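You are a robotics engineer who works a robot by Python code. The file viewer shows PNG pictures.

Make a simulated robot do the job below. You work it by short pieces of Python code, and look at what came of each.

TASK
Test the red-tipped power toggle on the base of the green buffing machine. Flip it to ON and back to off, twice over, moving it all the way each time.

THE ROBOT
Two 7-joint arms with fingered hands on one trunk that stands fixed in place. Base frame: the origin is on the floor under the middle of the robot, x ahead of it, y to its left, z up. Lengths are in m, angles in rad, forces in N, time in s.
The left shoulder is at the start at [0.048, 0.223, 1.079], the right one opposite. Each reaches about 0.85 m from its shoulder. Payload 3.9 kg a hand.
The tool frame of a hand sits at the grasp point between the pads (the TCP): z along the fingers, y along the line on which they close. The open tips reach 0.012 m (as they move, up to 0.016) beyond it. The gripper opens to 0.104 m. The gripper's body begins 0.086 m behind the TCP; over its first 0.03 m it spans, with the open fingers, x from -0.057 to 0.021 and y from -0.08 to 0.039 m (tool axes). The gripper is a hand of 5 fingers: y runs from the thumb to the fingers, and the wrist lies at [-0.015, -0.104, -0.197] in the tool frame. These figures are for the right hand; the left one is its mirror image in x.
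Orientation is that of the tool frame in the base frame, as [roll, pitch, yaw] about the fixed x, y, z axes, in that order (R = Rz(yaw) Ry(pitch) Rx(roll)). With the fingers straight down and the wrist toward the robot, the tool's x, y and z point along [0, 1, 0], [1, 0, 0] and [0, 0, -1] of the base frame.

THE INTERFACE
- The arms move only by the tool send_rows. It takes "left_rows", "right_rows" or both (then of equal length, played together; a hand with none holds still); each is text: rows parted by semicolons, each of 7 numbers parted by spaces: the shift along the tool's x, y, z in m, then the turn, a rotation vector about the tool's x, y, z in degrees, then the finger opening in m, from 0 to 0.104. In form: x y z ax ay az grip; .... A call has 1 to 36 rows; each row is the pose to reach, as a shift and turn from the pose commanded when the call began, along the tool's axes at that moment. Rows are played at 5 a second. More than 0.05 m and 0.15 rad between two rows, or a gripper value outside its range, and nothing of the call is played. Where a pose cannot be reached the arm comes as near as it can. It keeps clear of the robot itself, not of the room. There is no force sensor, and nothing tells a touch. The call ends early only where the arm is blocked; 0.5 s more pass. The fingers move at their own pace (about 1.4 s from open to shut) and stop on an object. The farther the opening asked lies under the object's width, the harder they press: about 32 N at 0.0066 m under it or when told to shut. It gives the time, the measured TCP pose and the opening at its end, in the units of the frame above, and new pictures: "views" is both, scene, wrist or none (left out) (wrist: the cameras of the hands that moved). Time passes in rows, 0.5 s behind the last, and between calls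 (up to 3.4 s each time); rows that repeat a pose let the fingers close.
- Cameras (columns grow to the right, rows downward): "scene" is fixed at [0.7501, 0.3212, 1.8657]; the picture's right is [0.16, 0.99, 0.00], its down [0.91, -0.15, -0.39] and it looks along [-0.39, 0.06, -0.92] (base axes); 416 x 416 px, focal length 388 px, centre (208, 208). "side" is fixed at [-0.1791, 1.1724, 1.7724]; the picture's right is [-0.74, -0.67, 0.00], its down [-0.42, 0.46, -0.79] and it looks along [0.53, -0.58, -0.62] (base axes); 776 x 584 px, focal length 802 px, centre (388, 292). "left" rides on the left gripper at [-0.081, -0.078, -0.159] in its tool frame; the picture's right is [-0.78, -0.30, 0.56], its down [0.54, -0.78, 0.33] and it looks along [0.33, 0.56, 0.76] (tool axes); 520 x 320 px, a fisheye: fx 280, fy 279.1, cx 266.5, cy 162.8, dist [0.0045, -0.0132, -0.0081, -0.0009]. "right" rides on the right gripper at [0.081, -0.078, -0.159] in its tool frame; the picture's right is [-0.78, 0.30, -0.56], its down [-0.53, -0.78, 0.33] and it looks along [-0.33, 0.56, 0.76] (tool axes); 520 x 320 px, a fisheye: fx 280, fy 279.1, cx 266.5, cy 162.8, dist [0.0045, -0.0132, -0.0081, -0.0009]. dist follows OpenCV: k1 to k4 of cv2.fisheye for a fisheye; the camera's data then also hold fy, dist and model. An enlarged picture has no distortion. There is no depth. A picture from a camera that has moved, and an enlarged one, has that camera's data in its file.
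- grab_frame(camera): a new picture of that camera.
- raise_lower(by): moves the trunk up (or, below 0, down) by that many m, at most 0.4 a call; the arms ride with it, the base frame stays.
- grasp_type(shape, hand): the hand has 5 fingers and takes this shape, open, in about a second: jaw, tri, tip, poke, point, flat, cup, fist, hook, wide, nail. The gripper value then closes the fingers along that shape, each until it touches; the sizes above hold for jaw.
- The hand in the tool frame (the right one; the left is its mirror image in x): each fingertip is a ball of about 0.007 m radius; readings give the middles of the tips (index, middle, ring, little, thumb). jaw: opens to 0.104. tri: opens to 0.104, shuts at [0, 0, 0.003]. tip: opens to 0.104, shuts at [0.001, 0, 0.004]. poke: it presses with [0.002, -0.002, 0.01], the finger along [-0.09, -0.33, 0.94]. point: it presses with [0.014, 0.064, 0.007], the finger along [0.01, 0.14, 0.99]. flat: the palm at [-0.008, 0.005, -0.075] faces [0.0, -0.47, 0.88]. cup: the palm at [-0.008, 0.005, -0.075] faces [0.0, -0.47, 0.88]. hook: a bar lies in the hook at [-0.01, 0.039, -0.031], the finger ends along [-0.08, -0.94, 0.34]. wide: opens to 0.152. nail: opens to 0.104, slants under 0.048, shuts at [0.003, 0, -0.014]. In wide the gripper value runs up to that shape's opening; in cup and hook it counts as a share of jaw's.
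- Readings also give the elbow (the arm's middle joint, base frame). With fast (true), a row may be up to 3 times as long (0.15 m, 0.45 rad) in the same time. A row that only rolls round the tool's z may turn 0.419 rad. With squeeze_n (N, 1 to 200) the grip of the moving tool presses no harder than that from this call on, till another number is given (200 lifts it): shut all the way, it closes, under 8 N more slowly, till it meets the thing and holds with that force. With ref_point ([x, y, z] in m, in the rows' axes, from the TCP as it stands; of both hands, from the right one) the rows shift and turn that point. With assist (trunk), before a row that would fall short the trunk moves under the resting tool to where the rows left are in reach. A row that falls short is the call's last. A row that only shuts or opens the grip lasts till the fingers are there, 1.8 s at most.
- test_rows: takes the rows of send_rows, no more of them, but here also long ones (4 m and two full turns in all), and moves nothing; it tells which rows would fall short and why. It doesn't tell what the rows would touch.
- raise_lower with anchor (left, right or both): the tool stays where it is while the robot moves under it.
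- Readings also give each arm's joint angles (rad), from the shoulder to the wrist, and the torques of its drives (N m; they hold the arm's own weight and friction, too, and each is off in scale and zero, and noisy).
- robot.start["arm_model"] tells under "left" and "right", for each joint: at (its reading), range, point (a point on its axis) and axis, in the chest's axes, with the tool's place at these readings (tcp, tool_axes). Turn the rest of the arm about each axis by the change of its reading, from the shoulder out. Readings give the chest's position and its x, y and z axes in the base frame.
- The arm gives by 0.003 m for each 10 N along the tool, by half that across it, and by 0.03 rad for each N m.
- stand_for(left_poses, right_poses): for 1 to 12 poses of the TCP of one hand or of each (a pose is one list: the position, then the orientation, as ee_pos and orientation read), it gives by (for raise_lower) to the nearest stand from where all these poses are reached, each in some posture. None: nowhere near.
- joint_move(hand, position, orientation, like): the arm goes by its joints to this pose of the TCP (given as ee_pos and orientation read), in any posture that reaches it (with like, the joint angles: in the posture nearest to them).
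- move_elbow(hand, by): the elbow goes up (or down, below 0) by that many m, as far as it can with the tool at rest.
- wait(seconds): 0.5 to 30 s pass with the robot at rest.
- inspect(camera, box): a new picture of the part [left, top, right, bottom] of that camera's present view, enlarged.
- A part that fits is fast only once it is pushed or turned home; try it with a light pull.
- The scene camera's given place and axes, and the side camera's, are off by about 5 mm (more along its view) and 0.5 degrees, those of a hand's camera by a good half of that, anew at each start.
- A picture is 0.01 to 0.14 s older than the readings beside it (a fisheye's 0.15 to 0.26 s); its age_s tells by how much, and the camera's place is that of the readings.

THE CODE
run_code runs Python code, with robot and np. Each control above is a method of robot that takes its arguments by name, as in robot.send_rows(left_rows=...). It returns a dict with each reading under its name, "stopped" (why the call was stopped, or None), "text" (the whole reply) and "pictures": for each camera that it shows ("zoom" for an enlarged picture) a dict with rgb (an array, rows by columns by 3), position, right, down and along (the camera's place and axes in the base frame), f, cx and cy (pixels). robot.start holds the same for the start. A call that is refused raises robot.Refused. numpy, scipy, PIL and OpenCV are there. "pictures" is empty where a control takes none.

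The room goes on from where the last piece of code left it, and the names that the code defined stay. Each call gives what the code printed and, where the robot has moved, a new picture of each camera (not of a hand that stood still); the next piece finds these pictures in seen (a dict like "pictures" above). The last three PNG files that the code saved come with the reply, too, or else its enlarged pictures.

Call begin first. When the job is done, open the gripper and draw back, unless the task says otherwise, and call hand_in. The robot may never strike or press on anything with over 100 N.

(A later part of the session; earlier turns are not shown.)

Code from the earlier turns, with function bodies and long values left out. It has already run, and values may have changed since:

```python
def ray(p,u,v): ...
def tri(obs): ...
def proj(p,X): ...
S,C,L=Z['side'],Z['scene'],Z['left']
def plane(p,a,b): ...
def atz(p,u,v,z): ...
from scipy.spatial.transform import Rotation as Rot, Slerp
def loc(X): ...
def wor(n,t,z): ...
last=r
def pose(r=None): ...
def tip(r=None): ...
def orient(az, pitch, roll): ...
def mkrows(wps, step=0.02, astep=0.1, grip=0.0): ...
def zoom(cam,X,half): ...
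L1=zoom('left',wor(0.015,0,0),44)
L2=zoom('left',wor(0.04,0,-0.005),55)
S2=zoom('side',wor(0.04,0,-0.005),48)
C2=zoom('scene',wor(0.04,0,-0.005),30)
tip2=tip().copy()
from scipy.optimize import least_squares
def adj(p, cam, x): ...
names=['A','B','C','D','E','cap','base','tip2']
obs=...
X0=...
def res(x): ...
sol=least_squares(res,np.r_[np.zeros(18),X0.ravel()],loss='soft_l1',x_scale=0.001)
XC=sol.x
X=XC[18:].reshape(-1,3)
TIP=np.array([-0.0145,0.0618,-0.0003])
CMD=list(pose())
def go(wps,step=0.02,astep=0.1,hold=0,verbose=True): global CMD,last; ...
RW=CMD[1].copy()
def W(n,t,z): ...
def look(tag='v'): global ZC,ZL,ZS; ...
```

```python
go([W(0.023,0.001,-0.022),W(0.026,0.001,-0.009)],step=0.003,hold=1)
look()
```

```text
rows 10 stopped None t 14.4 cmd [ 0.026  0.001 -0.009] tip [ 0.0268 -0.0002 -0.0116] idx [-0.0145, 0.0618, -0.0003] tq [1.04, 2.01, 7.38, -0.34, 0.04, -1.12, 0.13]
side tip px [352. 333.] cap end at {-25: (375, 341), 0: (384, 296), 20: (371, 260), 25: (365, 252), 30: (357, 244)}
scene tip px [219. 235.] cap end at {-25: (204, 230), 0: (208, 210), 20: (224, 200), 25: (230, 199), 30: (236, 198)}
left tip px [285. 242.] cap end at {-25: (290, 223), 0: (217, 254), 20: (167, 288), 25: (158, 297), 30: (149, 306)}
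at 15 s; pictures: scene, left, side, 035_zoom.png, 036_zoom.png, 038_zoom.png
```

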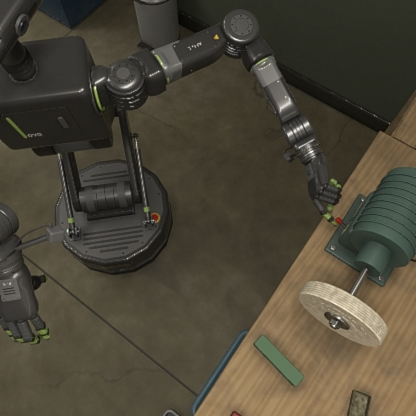

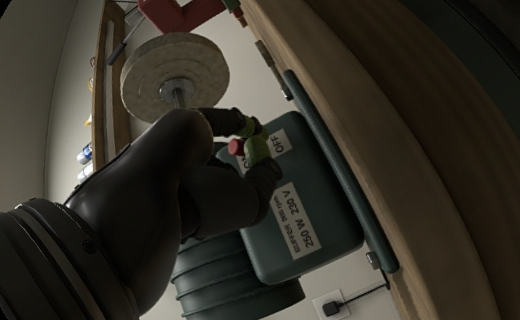

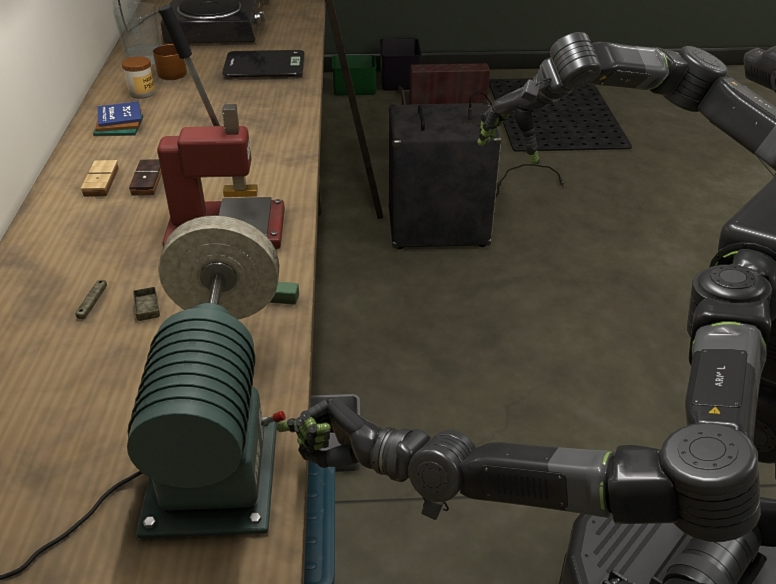

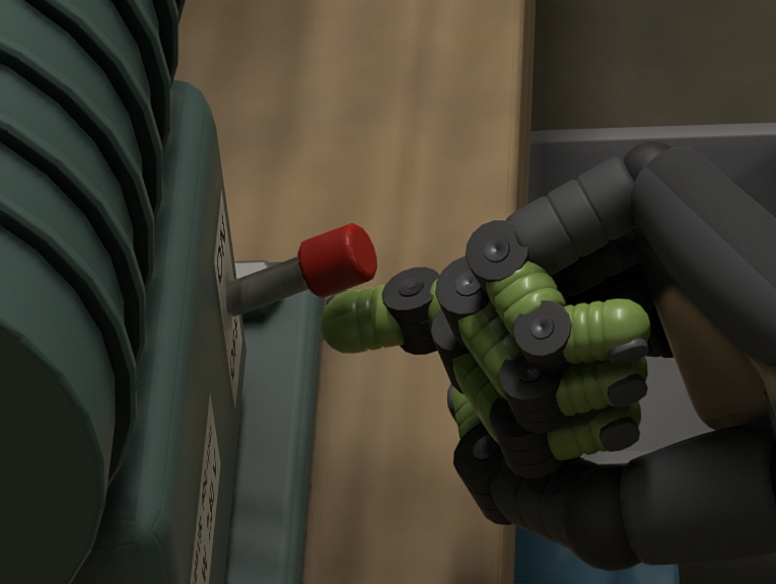

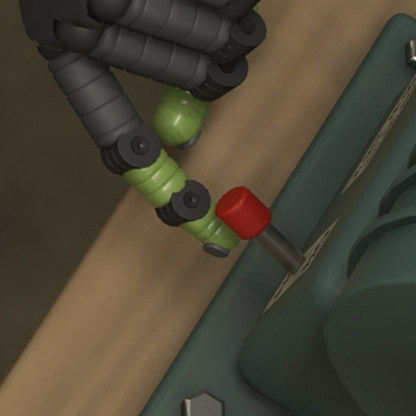

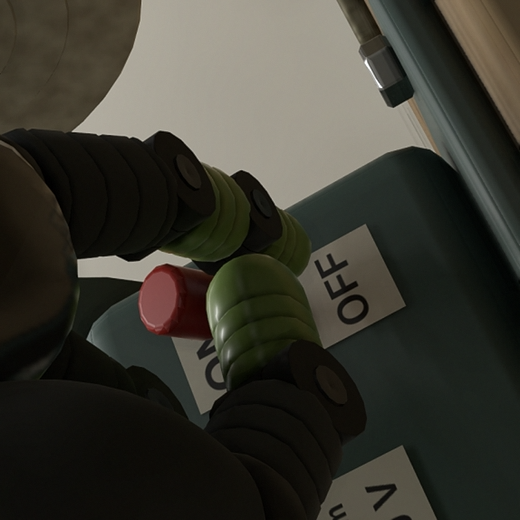

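```python
def capfit(p):
    a=p['rgb'].astype(int);m=(a[...,0]>a[...,1]*1.9)&(a[...,0]>a[...,2]*1.9)&(a[...,0]>45)
    import cv2
    n,lab,st,ce=cv2.connectedComponentsWithStats(m.astype(np.uint8))
    i=1+np.argmax(st[1:,4]);return np.round(ce[i],1),st[i]
print('before',capfit(ZS),capfit(ZC))
go([W(0.028,0.001,-0.001)],step=0.002,hold=1)
look()
print('after',capfit(ZS),capfit(ZC))
```

```text
before (array([338.3, 251.7]), array([ 298,  223,   79,   55, 3030], dtype=int32)) (array([243. , 212.5]), array([ 215,  186,   56,   54, 1964], dtype=int32))
rows 6 stopped None t 18.7 cmd [ 0.028  0.001 -0.001] tip [ 0.0294 -0.0022 -0.002 ] idx [-0.0145, 0.0618, -0.0003] tq [1.24, 1.99, 7.42, -0.72, 0.04, -1.11, 0.16]
side tip px [360. 310.] cap end at {-25: (375, 341), 0: (384, 296), 20: (371, 260), 25: (365, 252), 30: (357, 244)}
scene tip px [224. 216.] cap end at {-25: (204, 230), 0: (208, 210), 20: (224, 200), 25: (230, 199), 30: (236, 198)}
left tip px [238. 271.] cap end at {-25: (289, 225), 0: (215, 256), 20: (165, 290), 25: (155, 299), 30: (146, 309)}
after (array([338.1, 251.6]), array([ 298,  223,   79,   55, 3027], dtype=int32)) (array([243.1, 212.5]), array([ 216,  186,   55,   54, 1956], dtype=int32))
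at 19 s; pictures: scene, left, side, 041_zoom.png, 042_zoom.png, 044_zoom.png
```

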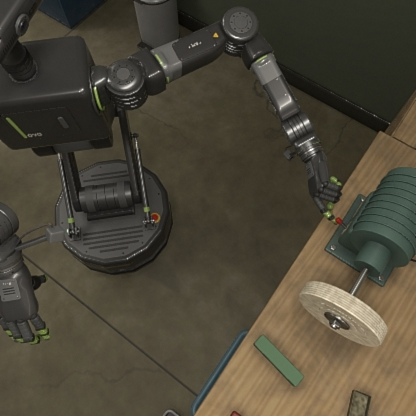

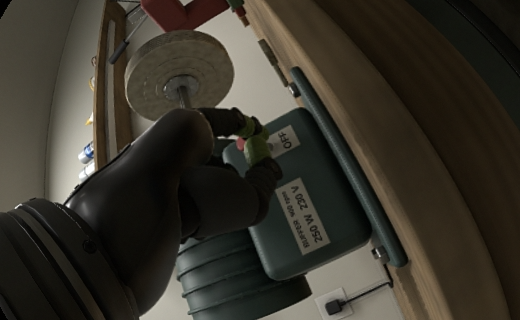

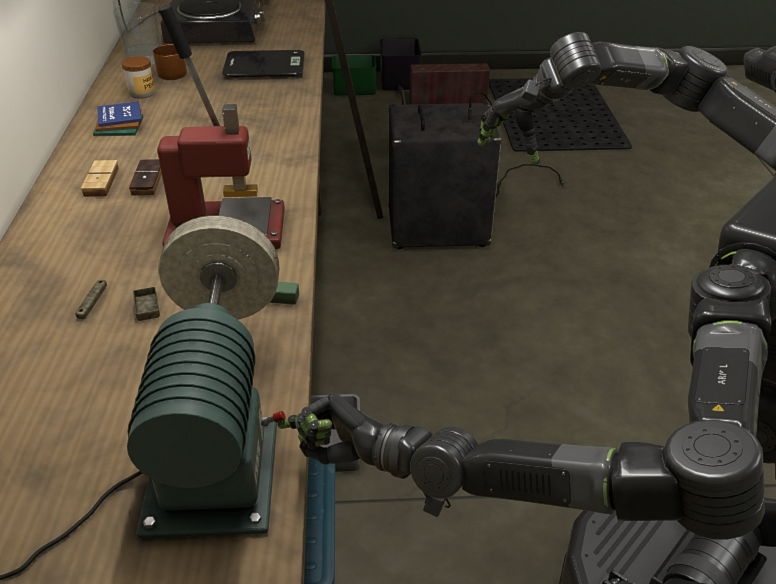

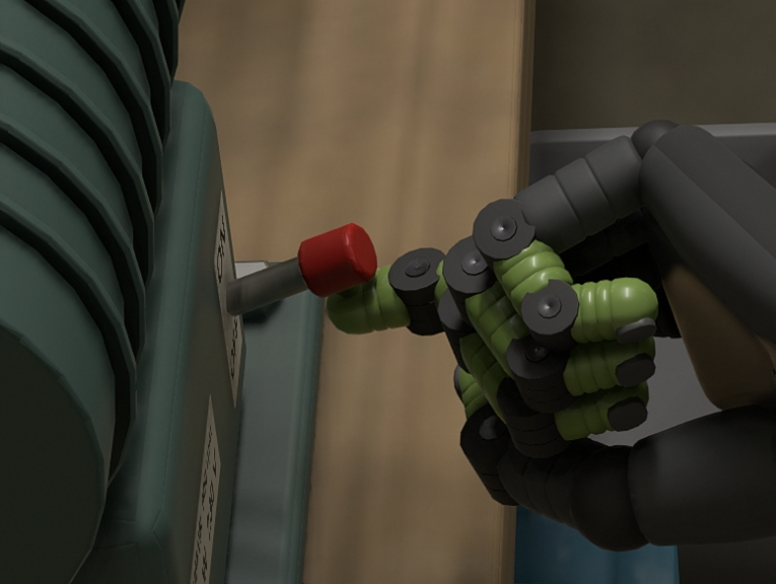

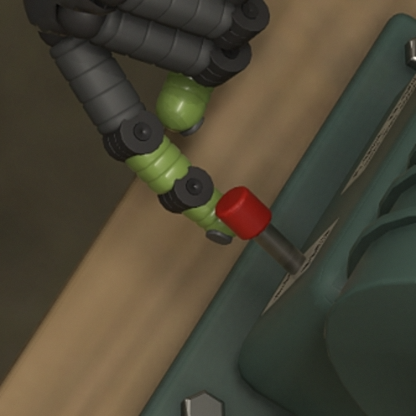

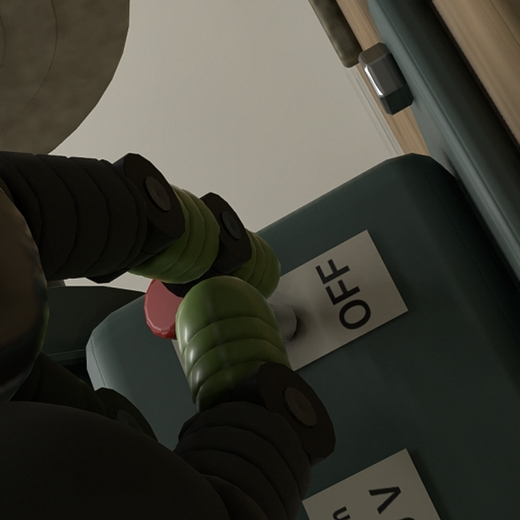

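```python
go([W(0.0275,0.0015,0.001)],step=0.001,hold=1)
z=zoom('side',wor(0.03,0,-0.005),48);print('pressed',capfit(z))
go([W(0.033,0.001,-0.008),W(0.058,0.001,-0.004),W(0.058,0.001,0.037),W(0.024,0.001,0.037)],step=0.006,hold=1)
look()
print('released',capfit(ZS),capfit(ZC))
```

```text
rows 4 stopped None t 22.2 cmd [0.0275 0.0015 0.001 ] tip [ 0.0292 -0.0009 -0.0007] idx [-0.0145, 0.0618, -0.0003] tq [1.45, 1.92, 8.05, -0.98, 0.08, -1.38, 0.12]
pressed (array([338. , 251.4]), array([ 298,  223,   78,   54, 3017], dtype=int32))
rows 21 stopped None t 27.1 cmd [0.024 0.001 0.037] tip [ 0.0246 -0.0013  0.0353] idx [-0.0145, 0.0618, -0.0003] tq [2.12, 6.54, 6.88, -1.17, 0.26, -0.94, 0.07]
side tip px [325. 194.] cap end at {-25: (375, 341), 0: (384, 296), 20: (371, 260), 25: (365, 252), 30: (357, 244)}
scene tip px [269. 185.] cap end at {-25: (204, 230), 0: (208, 210), 20: (224, 200), 25: (230, 199), 30: (236, 198)}
left tip px [ 65. 378.] cap end at {-25: (276, 233), 0: (203, 264), 20: (151, 299), 25: (140, 309), 30: (130, 319)}
released (array([343.2, 250.2]), array([ 298,  223,   79,   73, 2099], dtype=int32)) (array([241.7, 214.9]), array([ 215,  189,   56,   51, 1692], dtype=int32))
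at 28 s; pictures: scene, left, side, 049_zoom.png, 050_zoom.png, 052_zoom.png
```

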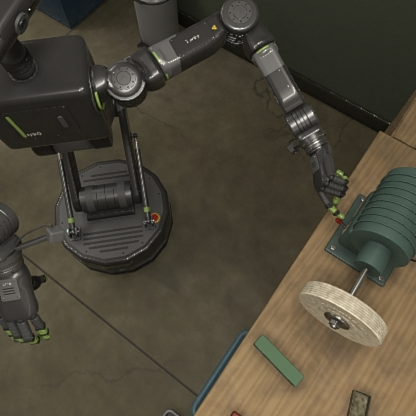

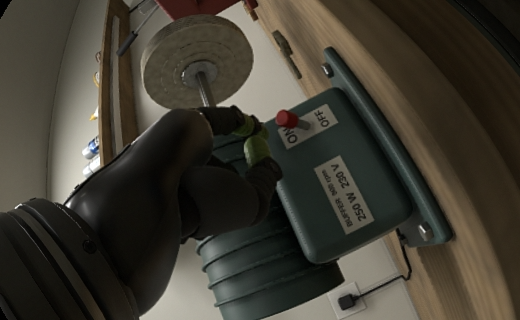

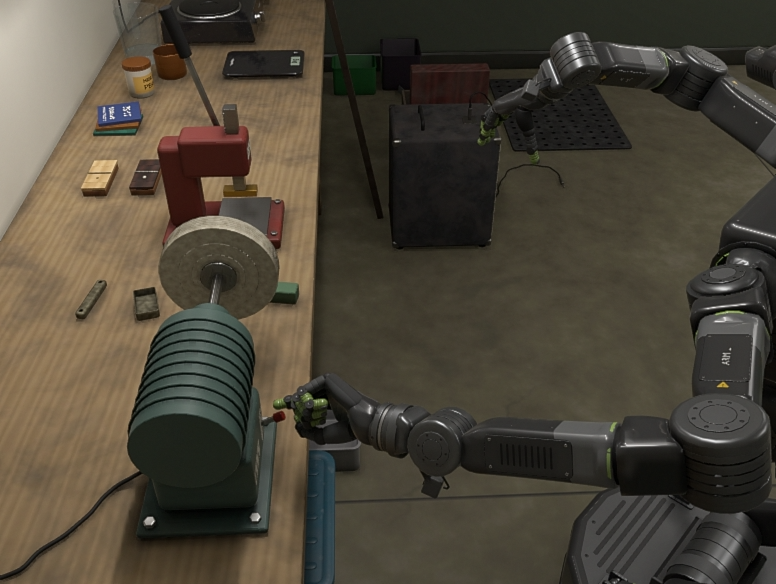

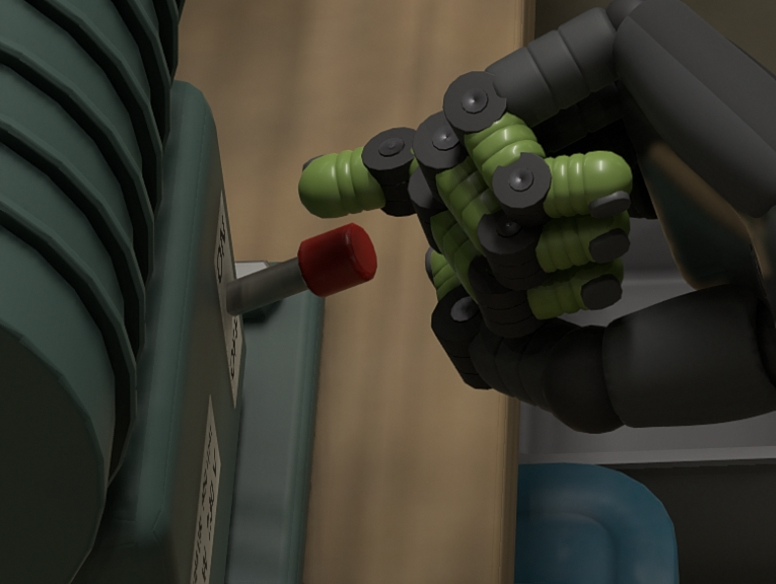

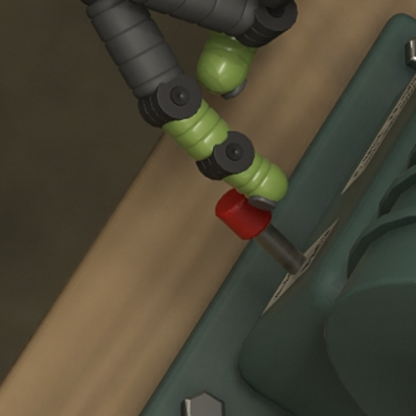

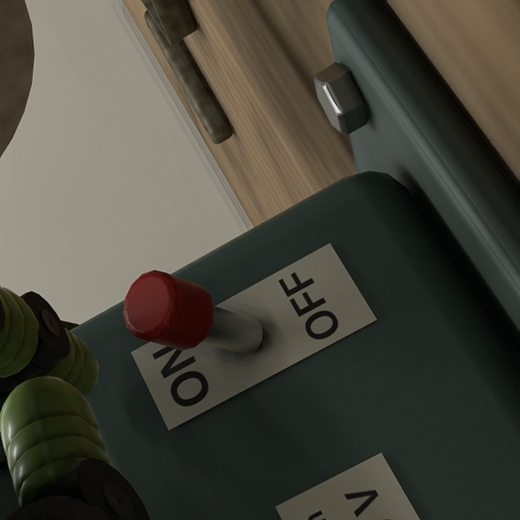

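```python
go([W(0.023,0.001,0.024),W(0.025,0.0005,0.009),W(0.027,0.0005,0.004)],step=0.003,hold=1)
look()
print(capfit(ZS),capfit(ZC))
```

```text
rows 14 stopped None t 32.7 cmd [0.027  0.0005 0.004 ] tip [ 0.0267 -0.0011  0.0026] idx [-0.0145, 0.0618, -0.0003] tq [1.53, 3.44, 7.04, -1.09, 0.17, -1.22, 0.05]
side tip px [346. 293.] cap end at {-25: (375, 341), 0: (384, 296), 20: (371, 260), 25: (365, 252), 30: (357, 244)}
scene tip px [234. 218.] cap end at {-25: (204, 230), 0: (208, 210), 20: (224, 200), 25: (230, 199), 30: (236, 198)}
left tip px [221. 282.] cap end at {-25: (290, 223), 0: (215, 254), 20: (165, 289), 25: (155, 298), 30: (145, 307)}
(array([325.2, 335. ]), array([317, 324,  20,  20, 202], dtype=int32)) (array([215.1, 244.5]), array([194, 225,  53,  37, 906], dtype=int32))
at 33 s; pictures: scene, left, side, 055_zoom.png, 056_zoom.png, 058_zoom.png
```

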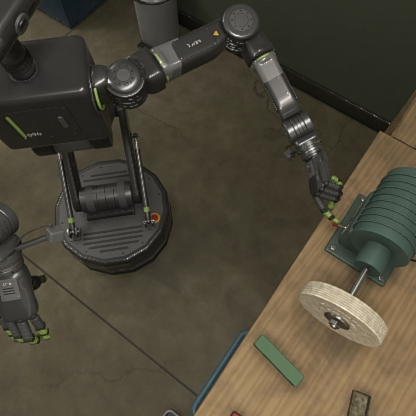

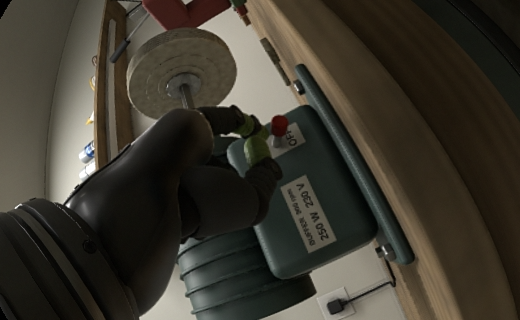

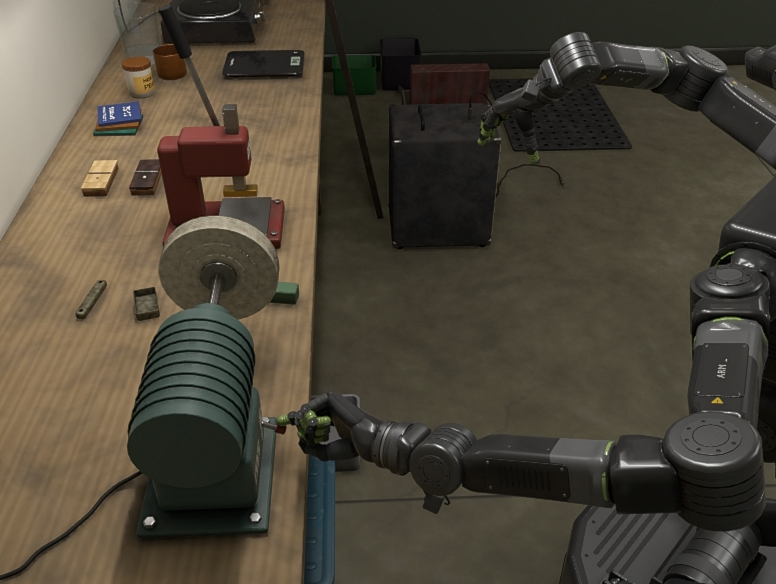

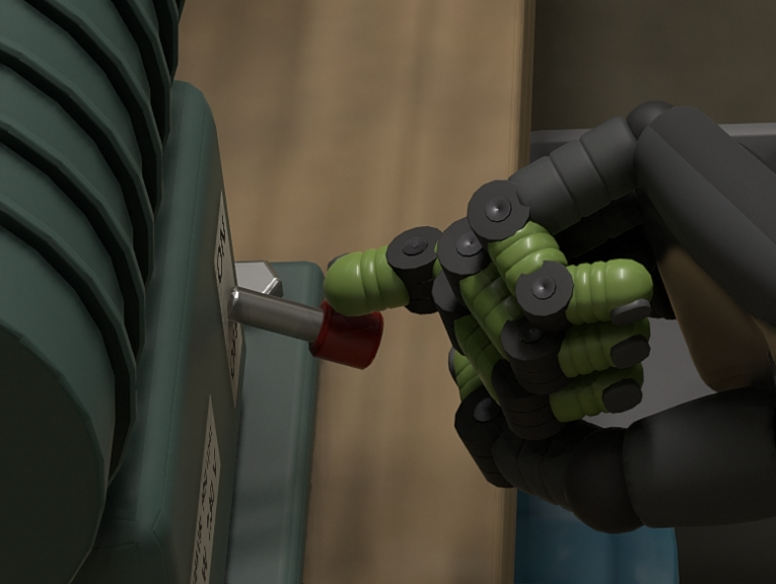

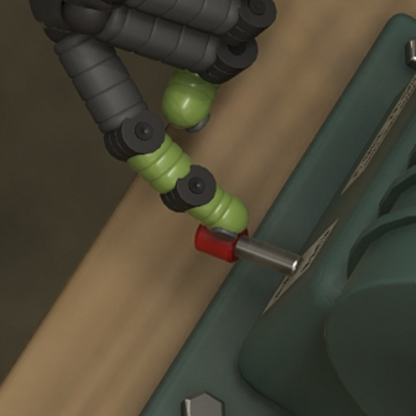

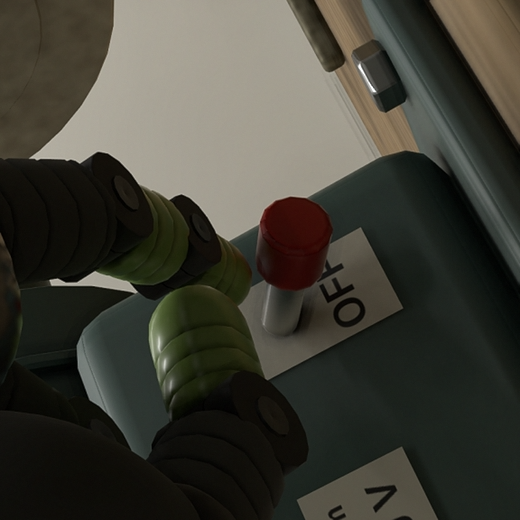

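```python
go([W(0.031,0.001,0.010),W(0.058,0.001,0.006),W(0.058,0.001,-0.033),W(0.024,0.001,-0.033)],step=0.006,hold=1)
look()
print(capfit(ZS),capfit(ZC))
```

```text
rows 21 stopped None t 39.8 cmd [ 0.024  0.001 -0.033] tip [ 0.0244 -0.0021 -0.0346] idx [-0.0145, 0.0618, -0.0003] tq [1.19, 0.91, 6.86, -0.69, 0.03, -1.25, 0.13]
side tip px [349. 407.] cap end at {-25: (375, 341), 0: (384, 296), 20: (371, 260), 25: (365, 252), 30: (357, 244)}
scene tip px [209. 258.] cap end at {-25: (204, 230), 0: (208, 210), 20: (224, 200), 25: (230, 199), 30: (236, 198)}
left tip px [404. 197.] cap end at {-25: (298, 224), 0: (225, 254), 20: (179, 286), 25: (170, 295), 30: (163, 303)}
(array([350.6, 326.8]), array([ 317,  298,   66,   57, 2749], dtype=int32)) (array([218.6, 236.9]), array([ 195,  214,   53,   48, 1634], dtype=int32))
at 40 s; pictures: scene, left, side, 061_zoom.png, 062_zoom.png, 064_zoom.png
```

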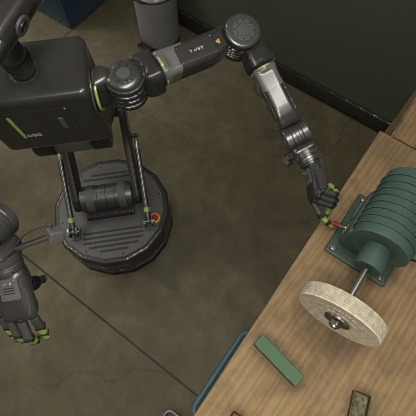

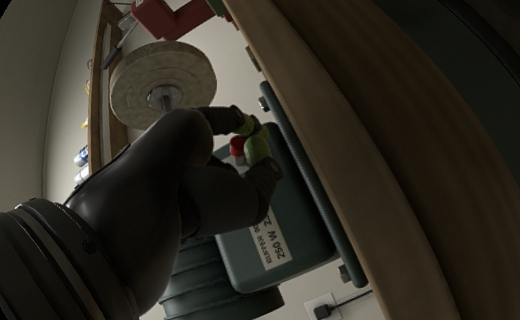

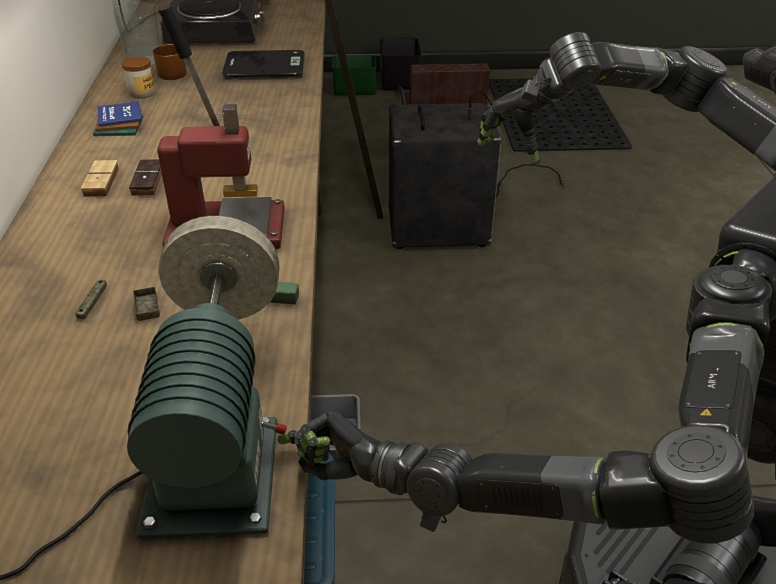

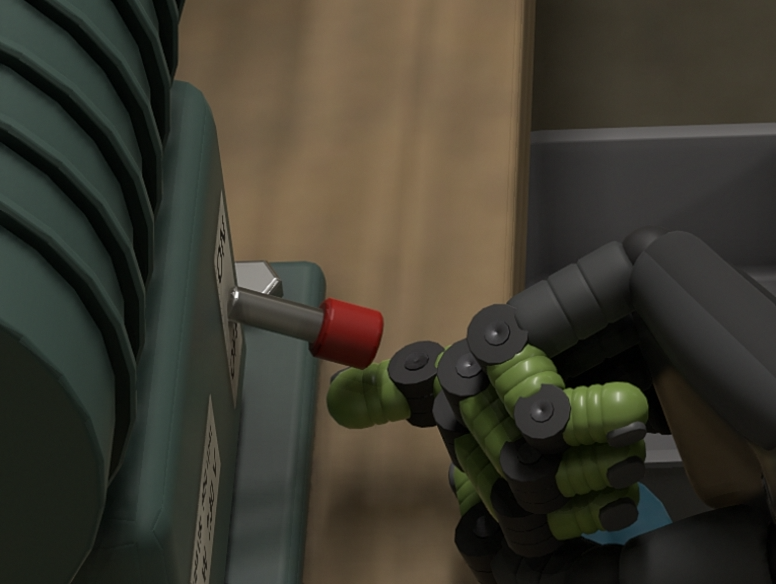

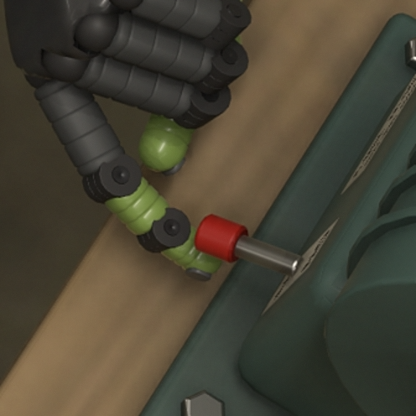

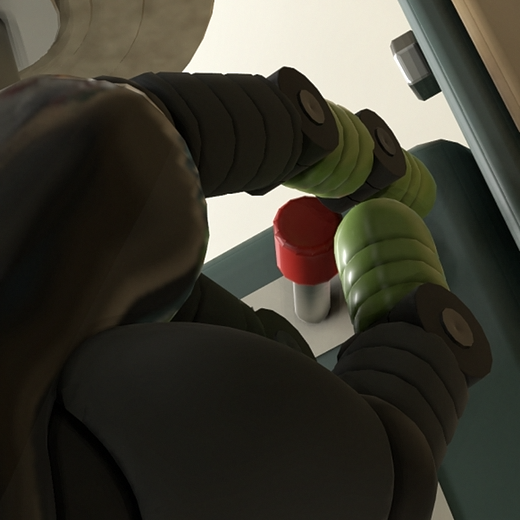

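```python
go([W(0.023,0.001,-0.022),W(0.026,0.001,-0.009),W(0.028,0.0012,-0.001)],step=0.003,hold=1)
look()
print(capfit(ZS),capfit(ZC))
```

```text
rows 13 stopped None t 42.4 cmd [ 0.028   0.0012 -0.001 ] tip [ 0.0294 -0.0008 -0.0025] idx [-0.0145, 0.0618, -0.0003] tq [1.22, 2.97, 7.58, -0.42, 0.07, -1.14, 0.14]
side tip px [360. 307.] cap end at {-25: (375, 341), 0: (384, 296), 20: (371, 260), 25: (365, 252), 30: (357, 244)}
scene tip px [222. 220.] cap end at {-25: (204, 230), 0: (208, 210), 20: (224, 200), 25: (230, 199), 30: (236, 198)}
left tip px [239. 263.] cap end at {-25: (289, 223), 0: (216, 254), 20: (166, 288), 25: (156, 297), 30: (147, 307)}
(array([338.1, 251.5]), array([ 298,  223,   79,   55, 3026], dtype=int32)) (array([243.1, 212.5]), array([ 216,  186,   56,   54, 1955], dtype=int32))
at 43 s; pictures: scene, left, side, 067_zoom.png, 068_zoom.png, 070_zoom.png
```

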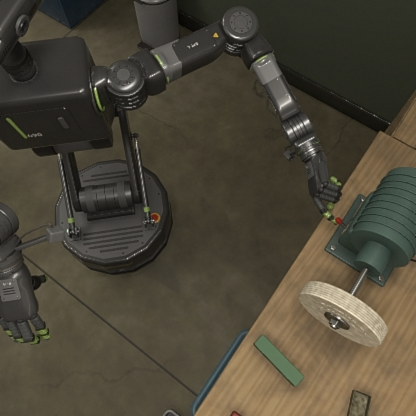

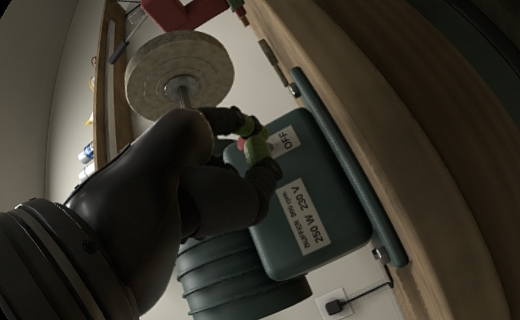

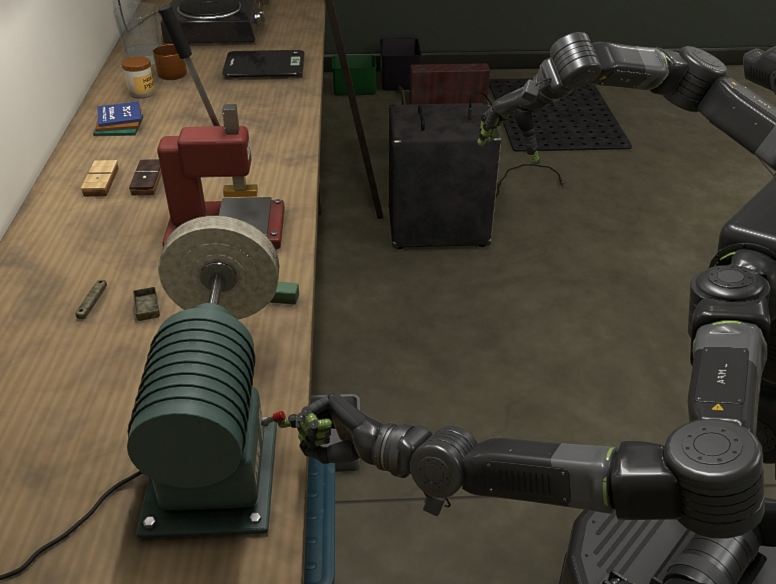

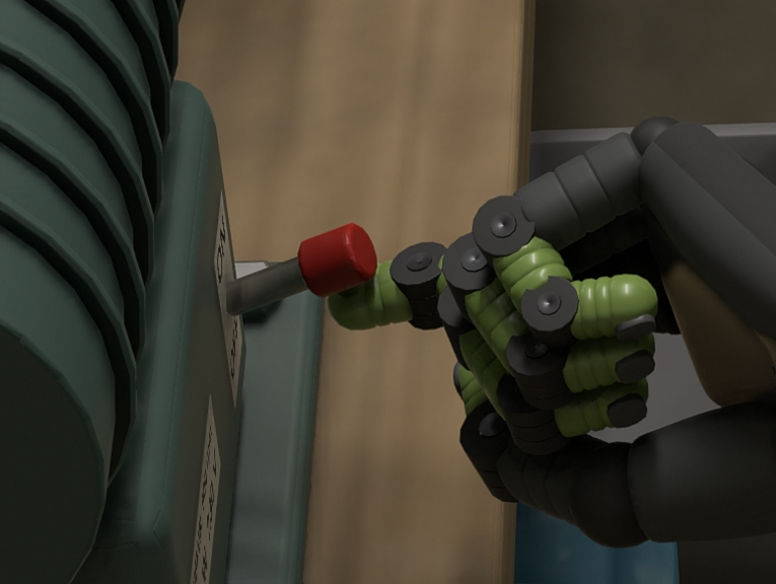

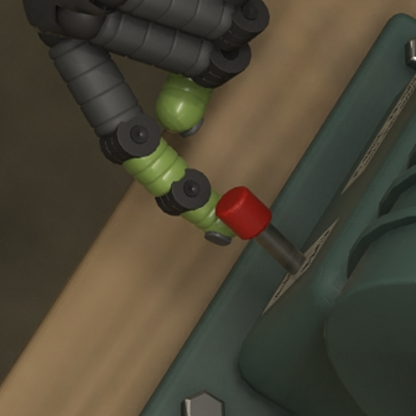

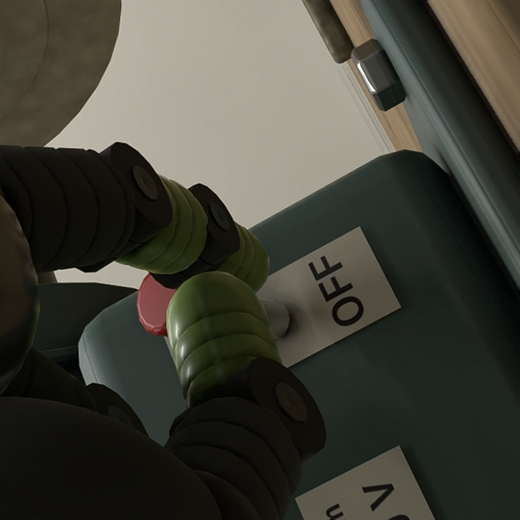

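```python
go([W(0.033,0.001,-0.008),W(0.058,0.001,-0.004),W(0.058,0.001,0.037),W(0.024,0.001,0.037)],step=0.006,hold=1)
z=zoom('side',wor(0.03,0,-0.005),48);c=capfit(z);print('above, lever',c)
assert last['stopped'] is None and abs(c[0][1]-251)<6
go([W(0.023,0.001,0.024),W(0.025,0.0005,0.009),W(0.027,0.0005,0.003)],step=0.003,hold=1)
look()
```

```text
rows 21 stopped None t 49.3 cmd [0.024 0.001 0.037] tip [ 0.0246 -0.0013  0.0361] idx [-0.0145, 0.0618, -0.0003] tq [2.14, 6.45, 6.95, -1.27, 0.12, -1.06, 0.09]
above, lever (array([342.8, 250.2]), array([ 298,  223,   79,   73, 2312], dtype=int32))
rows 15 stopped None t 52.7 cmd [0.027  0.0005 0.003 ] tip [ 0.0273 -0.0006  0.0027] idx [-0.0143, 0.063, -0.0007] tq [2.06, 4.88, 6.89, -0.72, 0.19, -1.06, 0.07]
side tip px [349. 291.] cap end at {-25: (375, 341), 0: (384, 296), 20: (371, 260), 25: (365, 252), 30: (357, 244)}
scene tip px [231. 218.] cap end at {-25: (204, 230), 0: (208, 210), 20: (224, 200), 25: (230, 199), 30: (236, 198)}
left tip px [218. 278.] cap end at {-25: (290, 221), 0: (215, 252), 20: (165, 287), 25: (155, 296), 30: (145, 306)}
at 53 s; pictures: scene, left, side, 075_zoom.png, 076_zoom.png, 078_zoom.png
```

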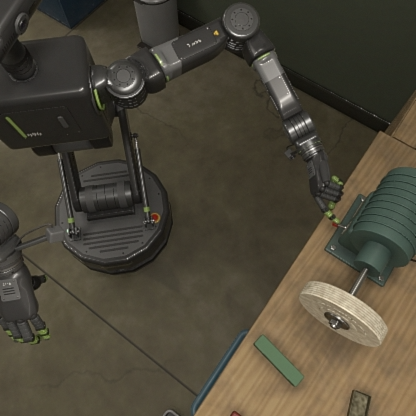

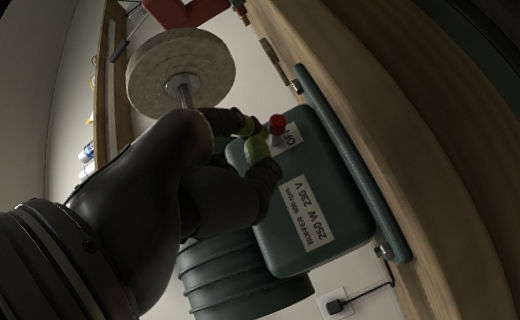

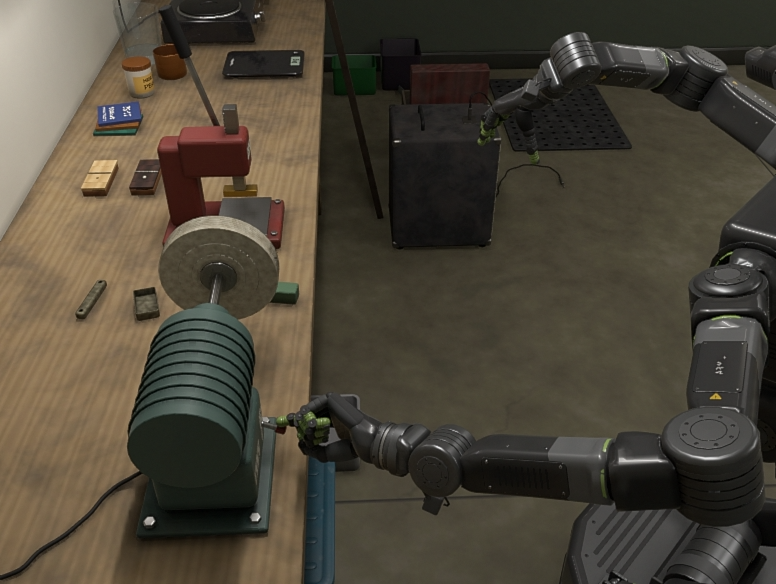

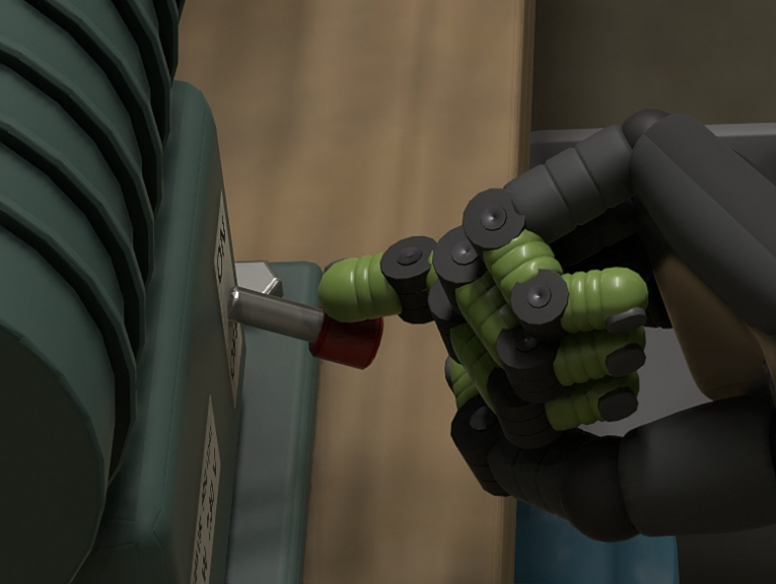

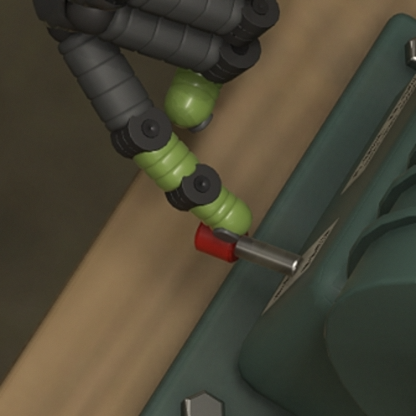

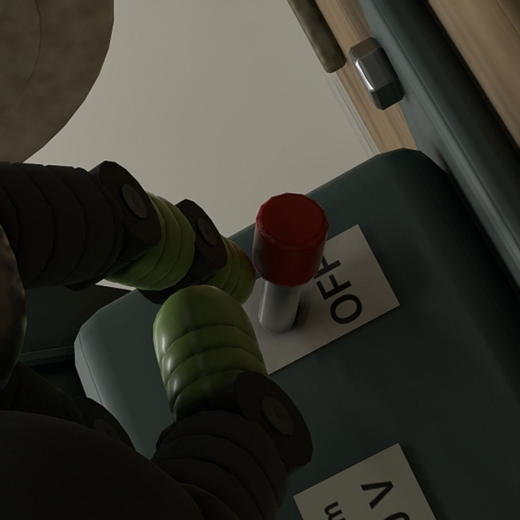

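```python
go([W(0.031,0.001,0.011),W(0.06,0.001,0.015)],step=0.006)
go([W(0.19,-0.03,0.06)],step=0.02)
last=robot.grasp_type(shape='jaw',hand='left')
last=robot.wait(seconds=3)
print(last['left_shape'],last['left_finger_gap'],last['left_ee_pos'])
SE=robot.inspect(camera='side',box=[220,380,320,480])['pictures']['zoom']
CE=robot.inspect(camera='scene',box=[305,190,375,260])['pictures']['zoom']
print('start',capfit(S),capfit(C));print('end',capfit(SE),capfit(CE))
```

```text
rows 7 stopped None t 58.0 cmd [0.06  0.001 0.015] tip [0.0609 0.0005 0.0122] idx [-0.0143, 0.063, -0.0007] tq [-0.08, 1.54, 7.5, -0.72, -0.02, -1.18, 0.13]
rows 8 stopped None t 60.2 cmd [ 0.19 -0.03  0.06] tip [ 0.1919 -0.0298  0.0577] idx [-0.0143, 0.063, -0.0007] tq [-5.03, 4.03, 6.12, -1.6, 0.14, -1.12, 0.12]
jaw 0.0971 [0.2587, 0.647, 1.0125]
start (array([454.3, 282.4]), array([ 421,  251,   65,   67, 2921], dtype=int32)) (array([180.6, 201.4]), array([ 162,  184,   42,   38, 1041], dtype=int32))
end (array([454.4, 281.9]), array([ 421,  251,   65,   67, 2877], dtype=int32)) (array([180.6, 201.3]), array([ 162,  183,   42,   39, 1043], dtype=int32))
at 65 s; pictures: scene, left, side, 084_zoom.png, 085_zoom.png
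```

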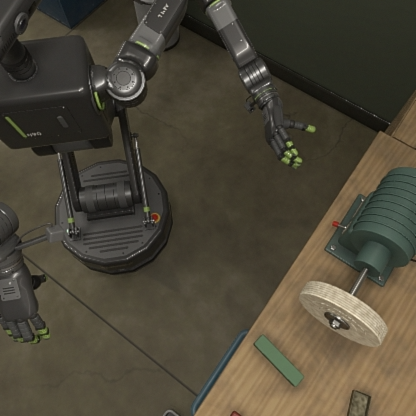

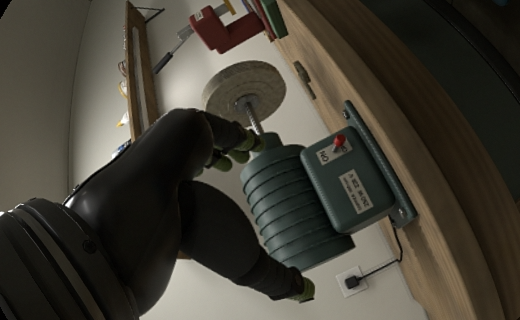

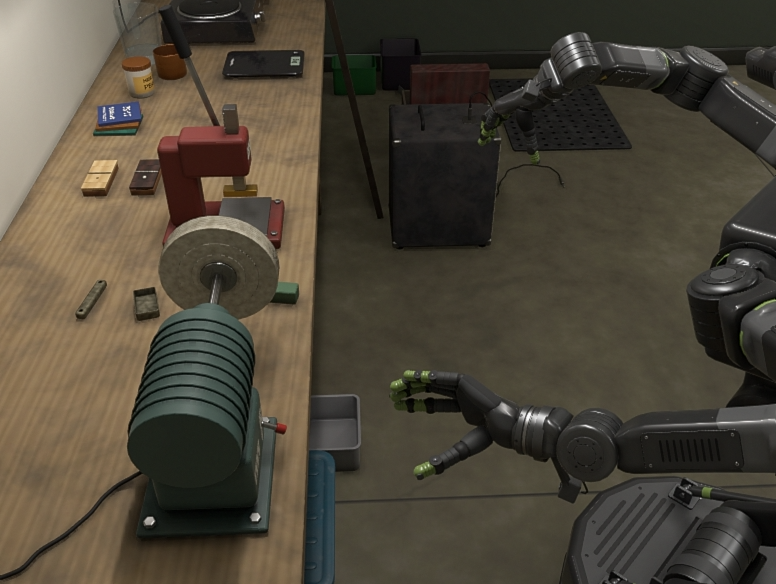

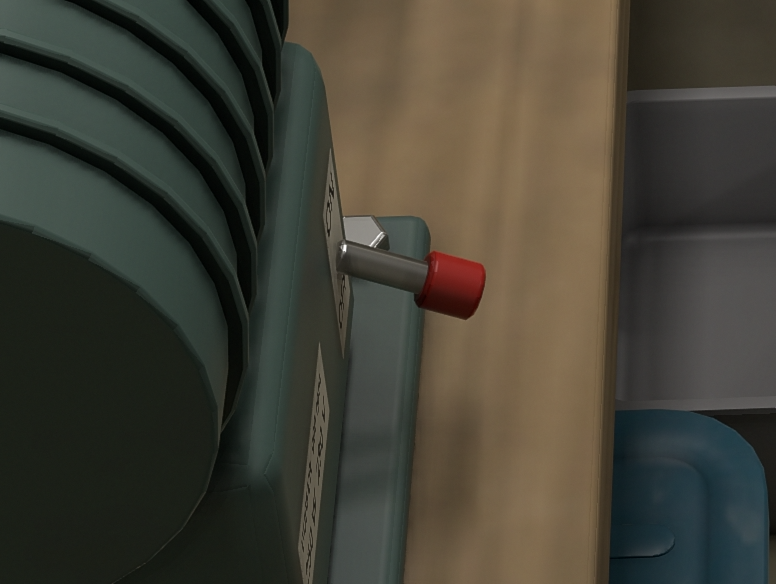

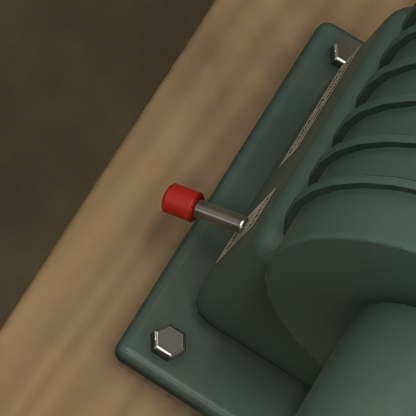

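```python
robot.wait(seconds=10)
a=robot.inspect(camera='side',box=[140,205,300,325])['pictures']['zoom']['rgb'].astype(float)
robot.wait(seconds=1.3)
b=robot.inspect(camera='side',box=[140,205,300,325])['pictures']['zoom']['rgb'].astype(float)
import cv2
d=np.abs(cv2.GaussianBlur(a-b,(0,0),2)).mean(2)
print('wheel diff',d[120:260,200:560].mean(),'bench diff',d[20:200,0:80].mean())
```

```text
wheel diff 0.20147256889301157 bench diff 0.21363362445140002
at 78 s; pictures: scene, side, 088_zoom.png, 090_zoom.png
```

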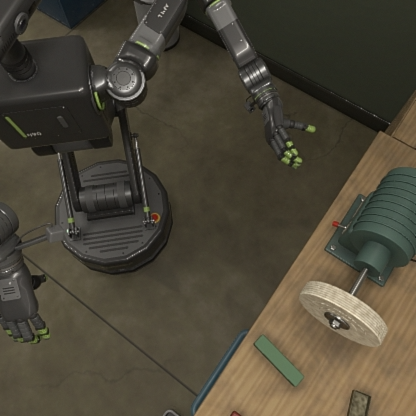

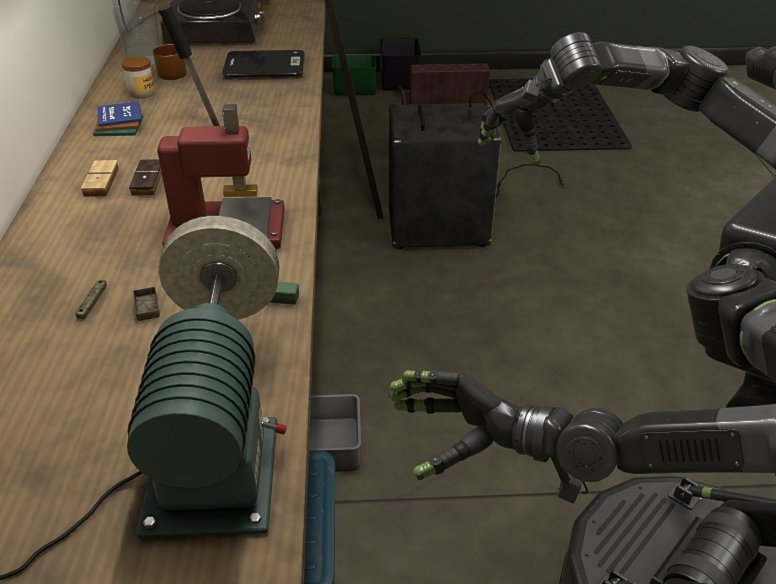

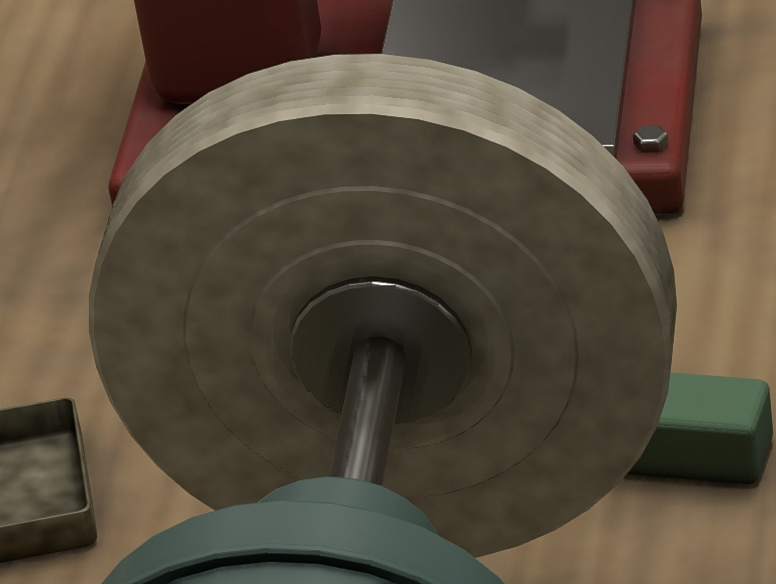

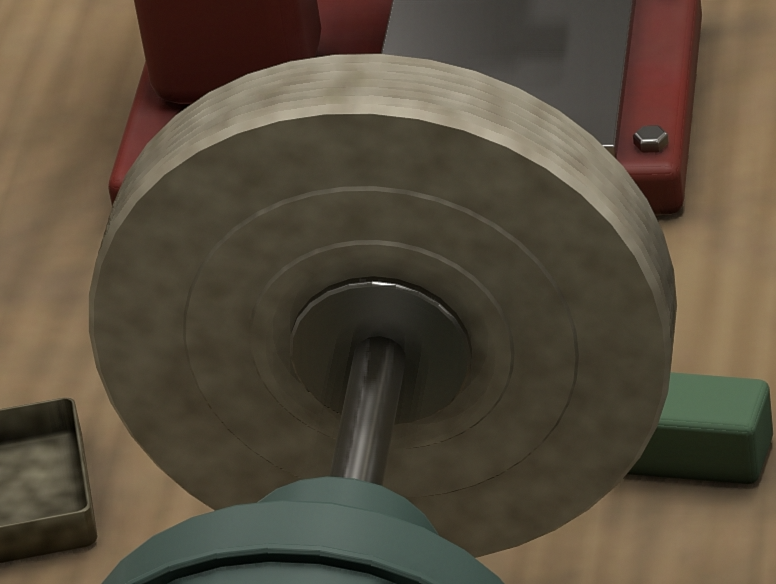

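Request:
hand_in()

```text
Handed in.
```

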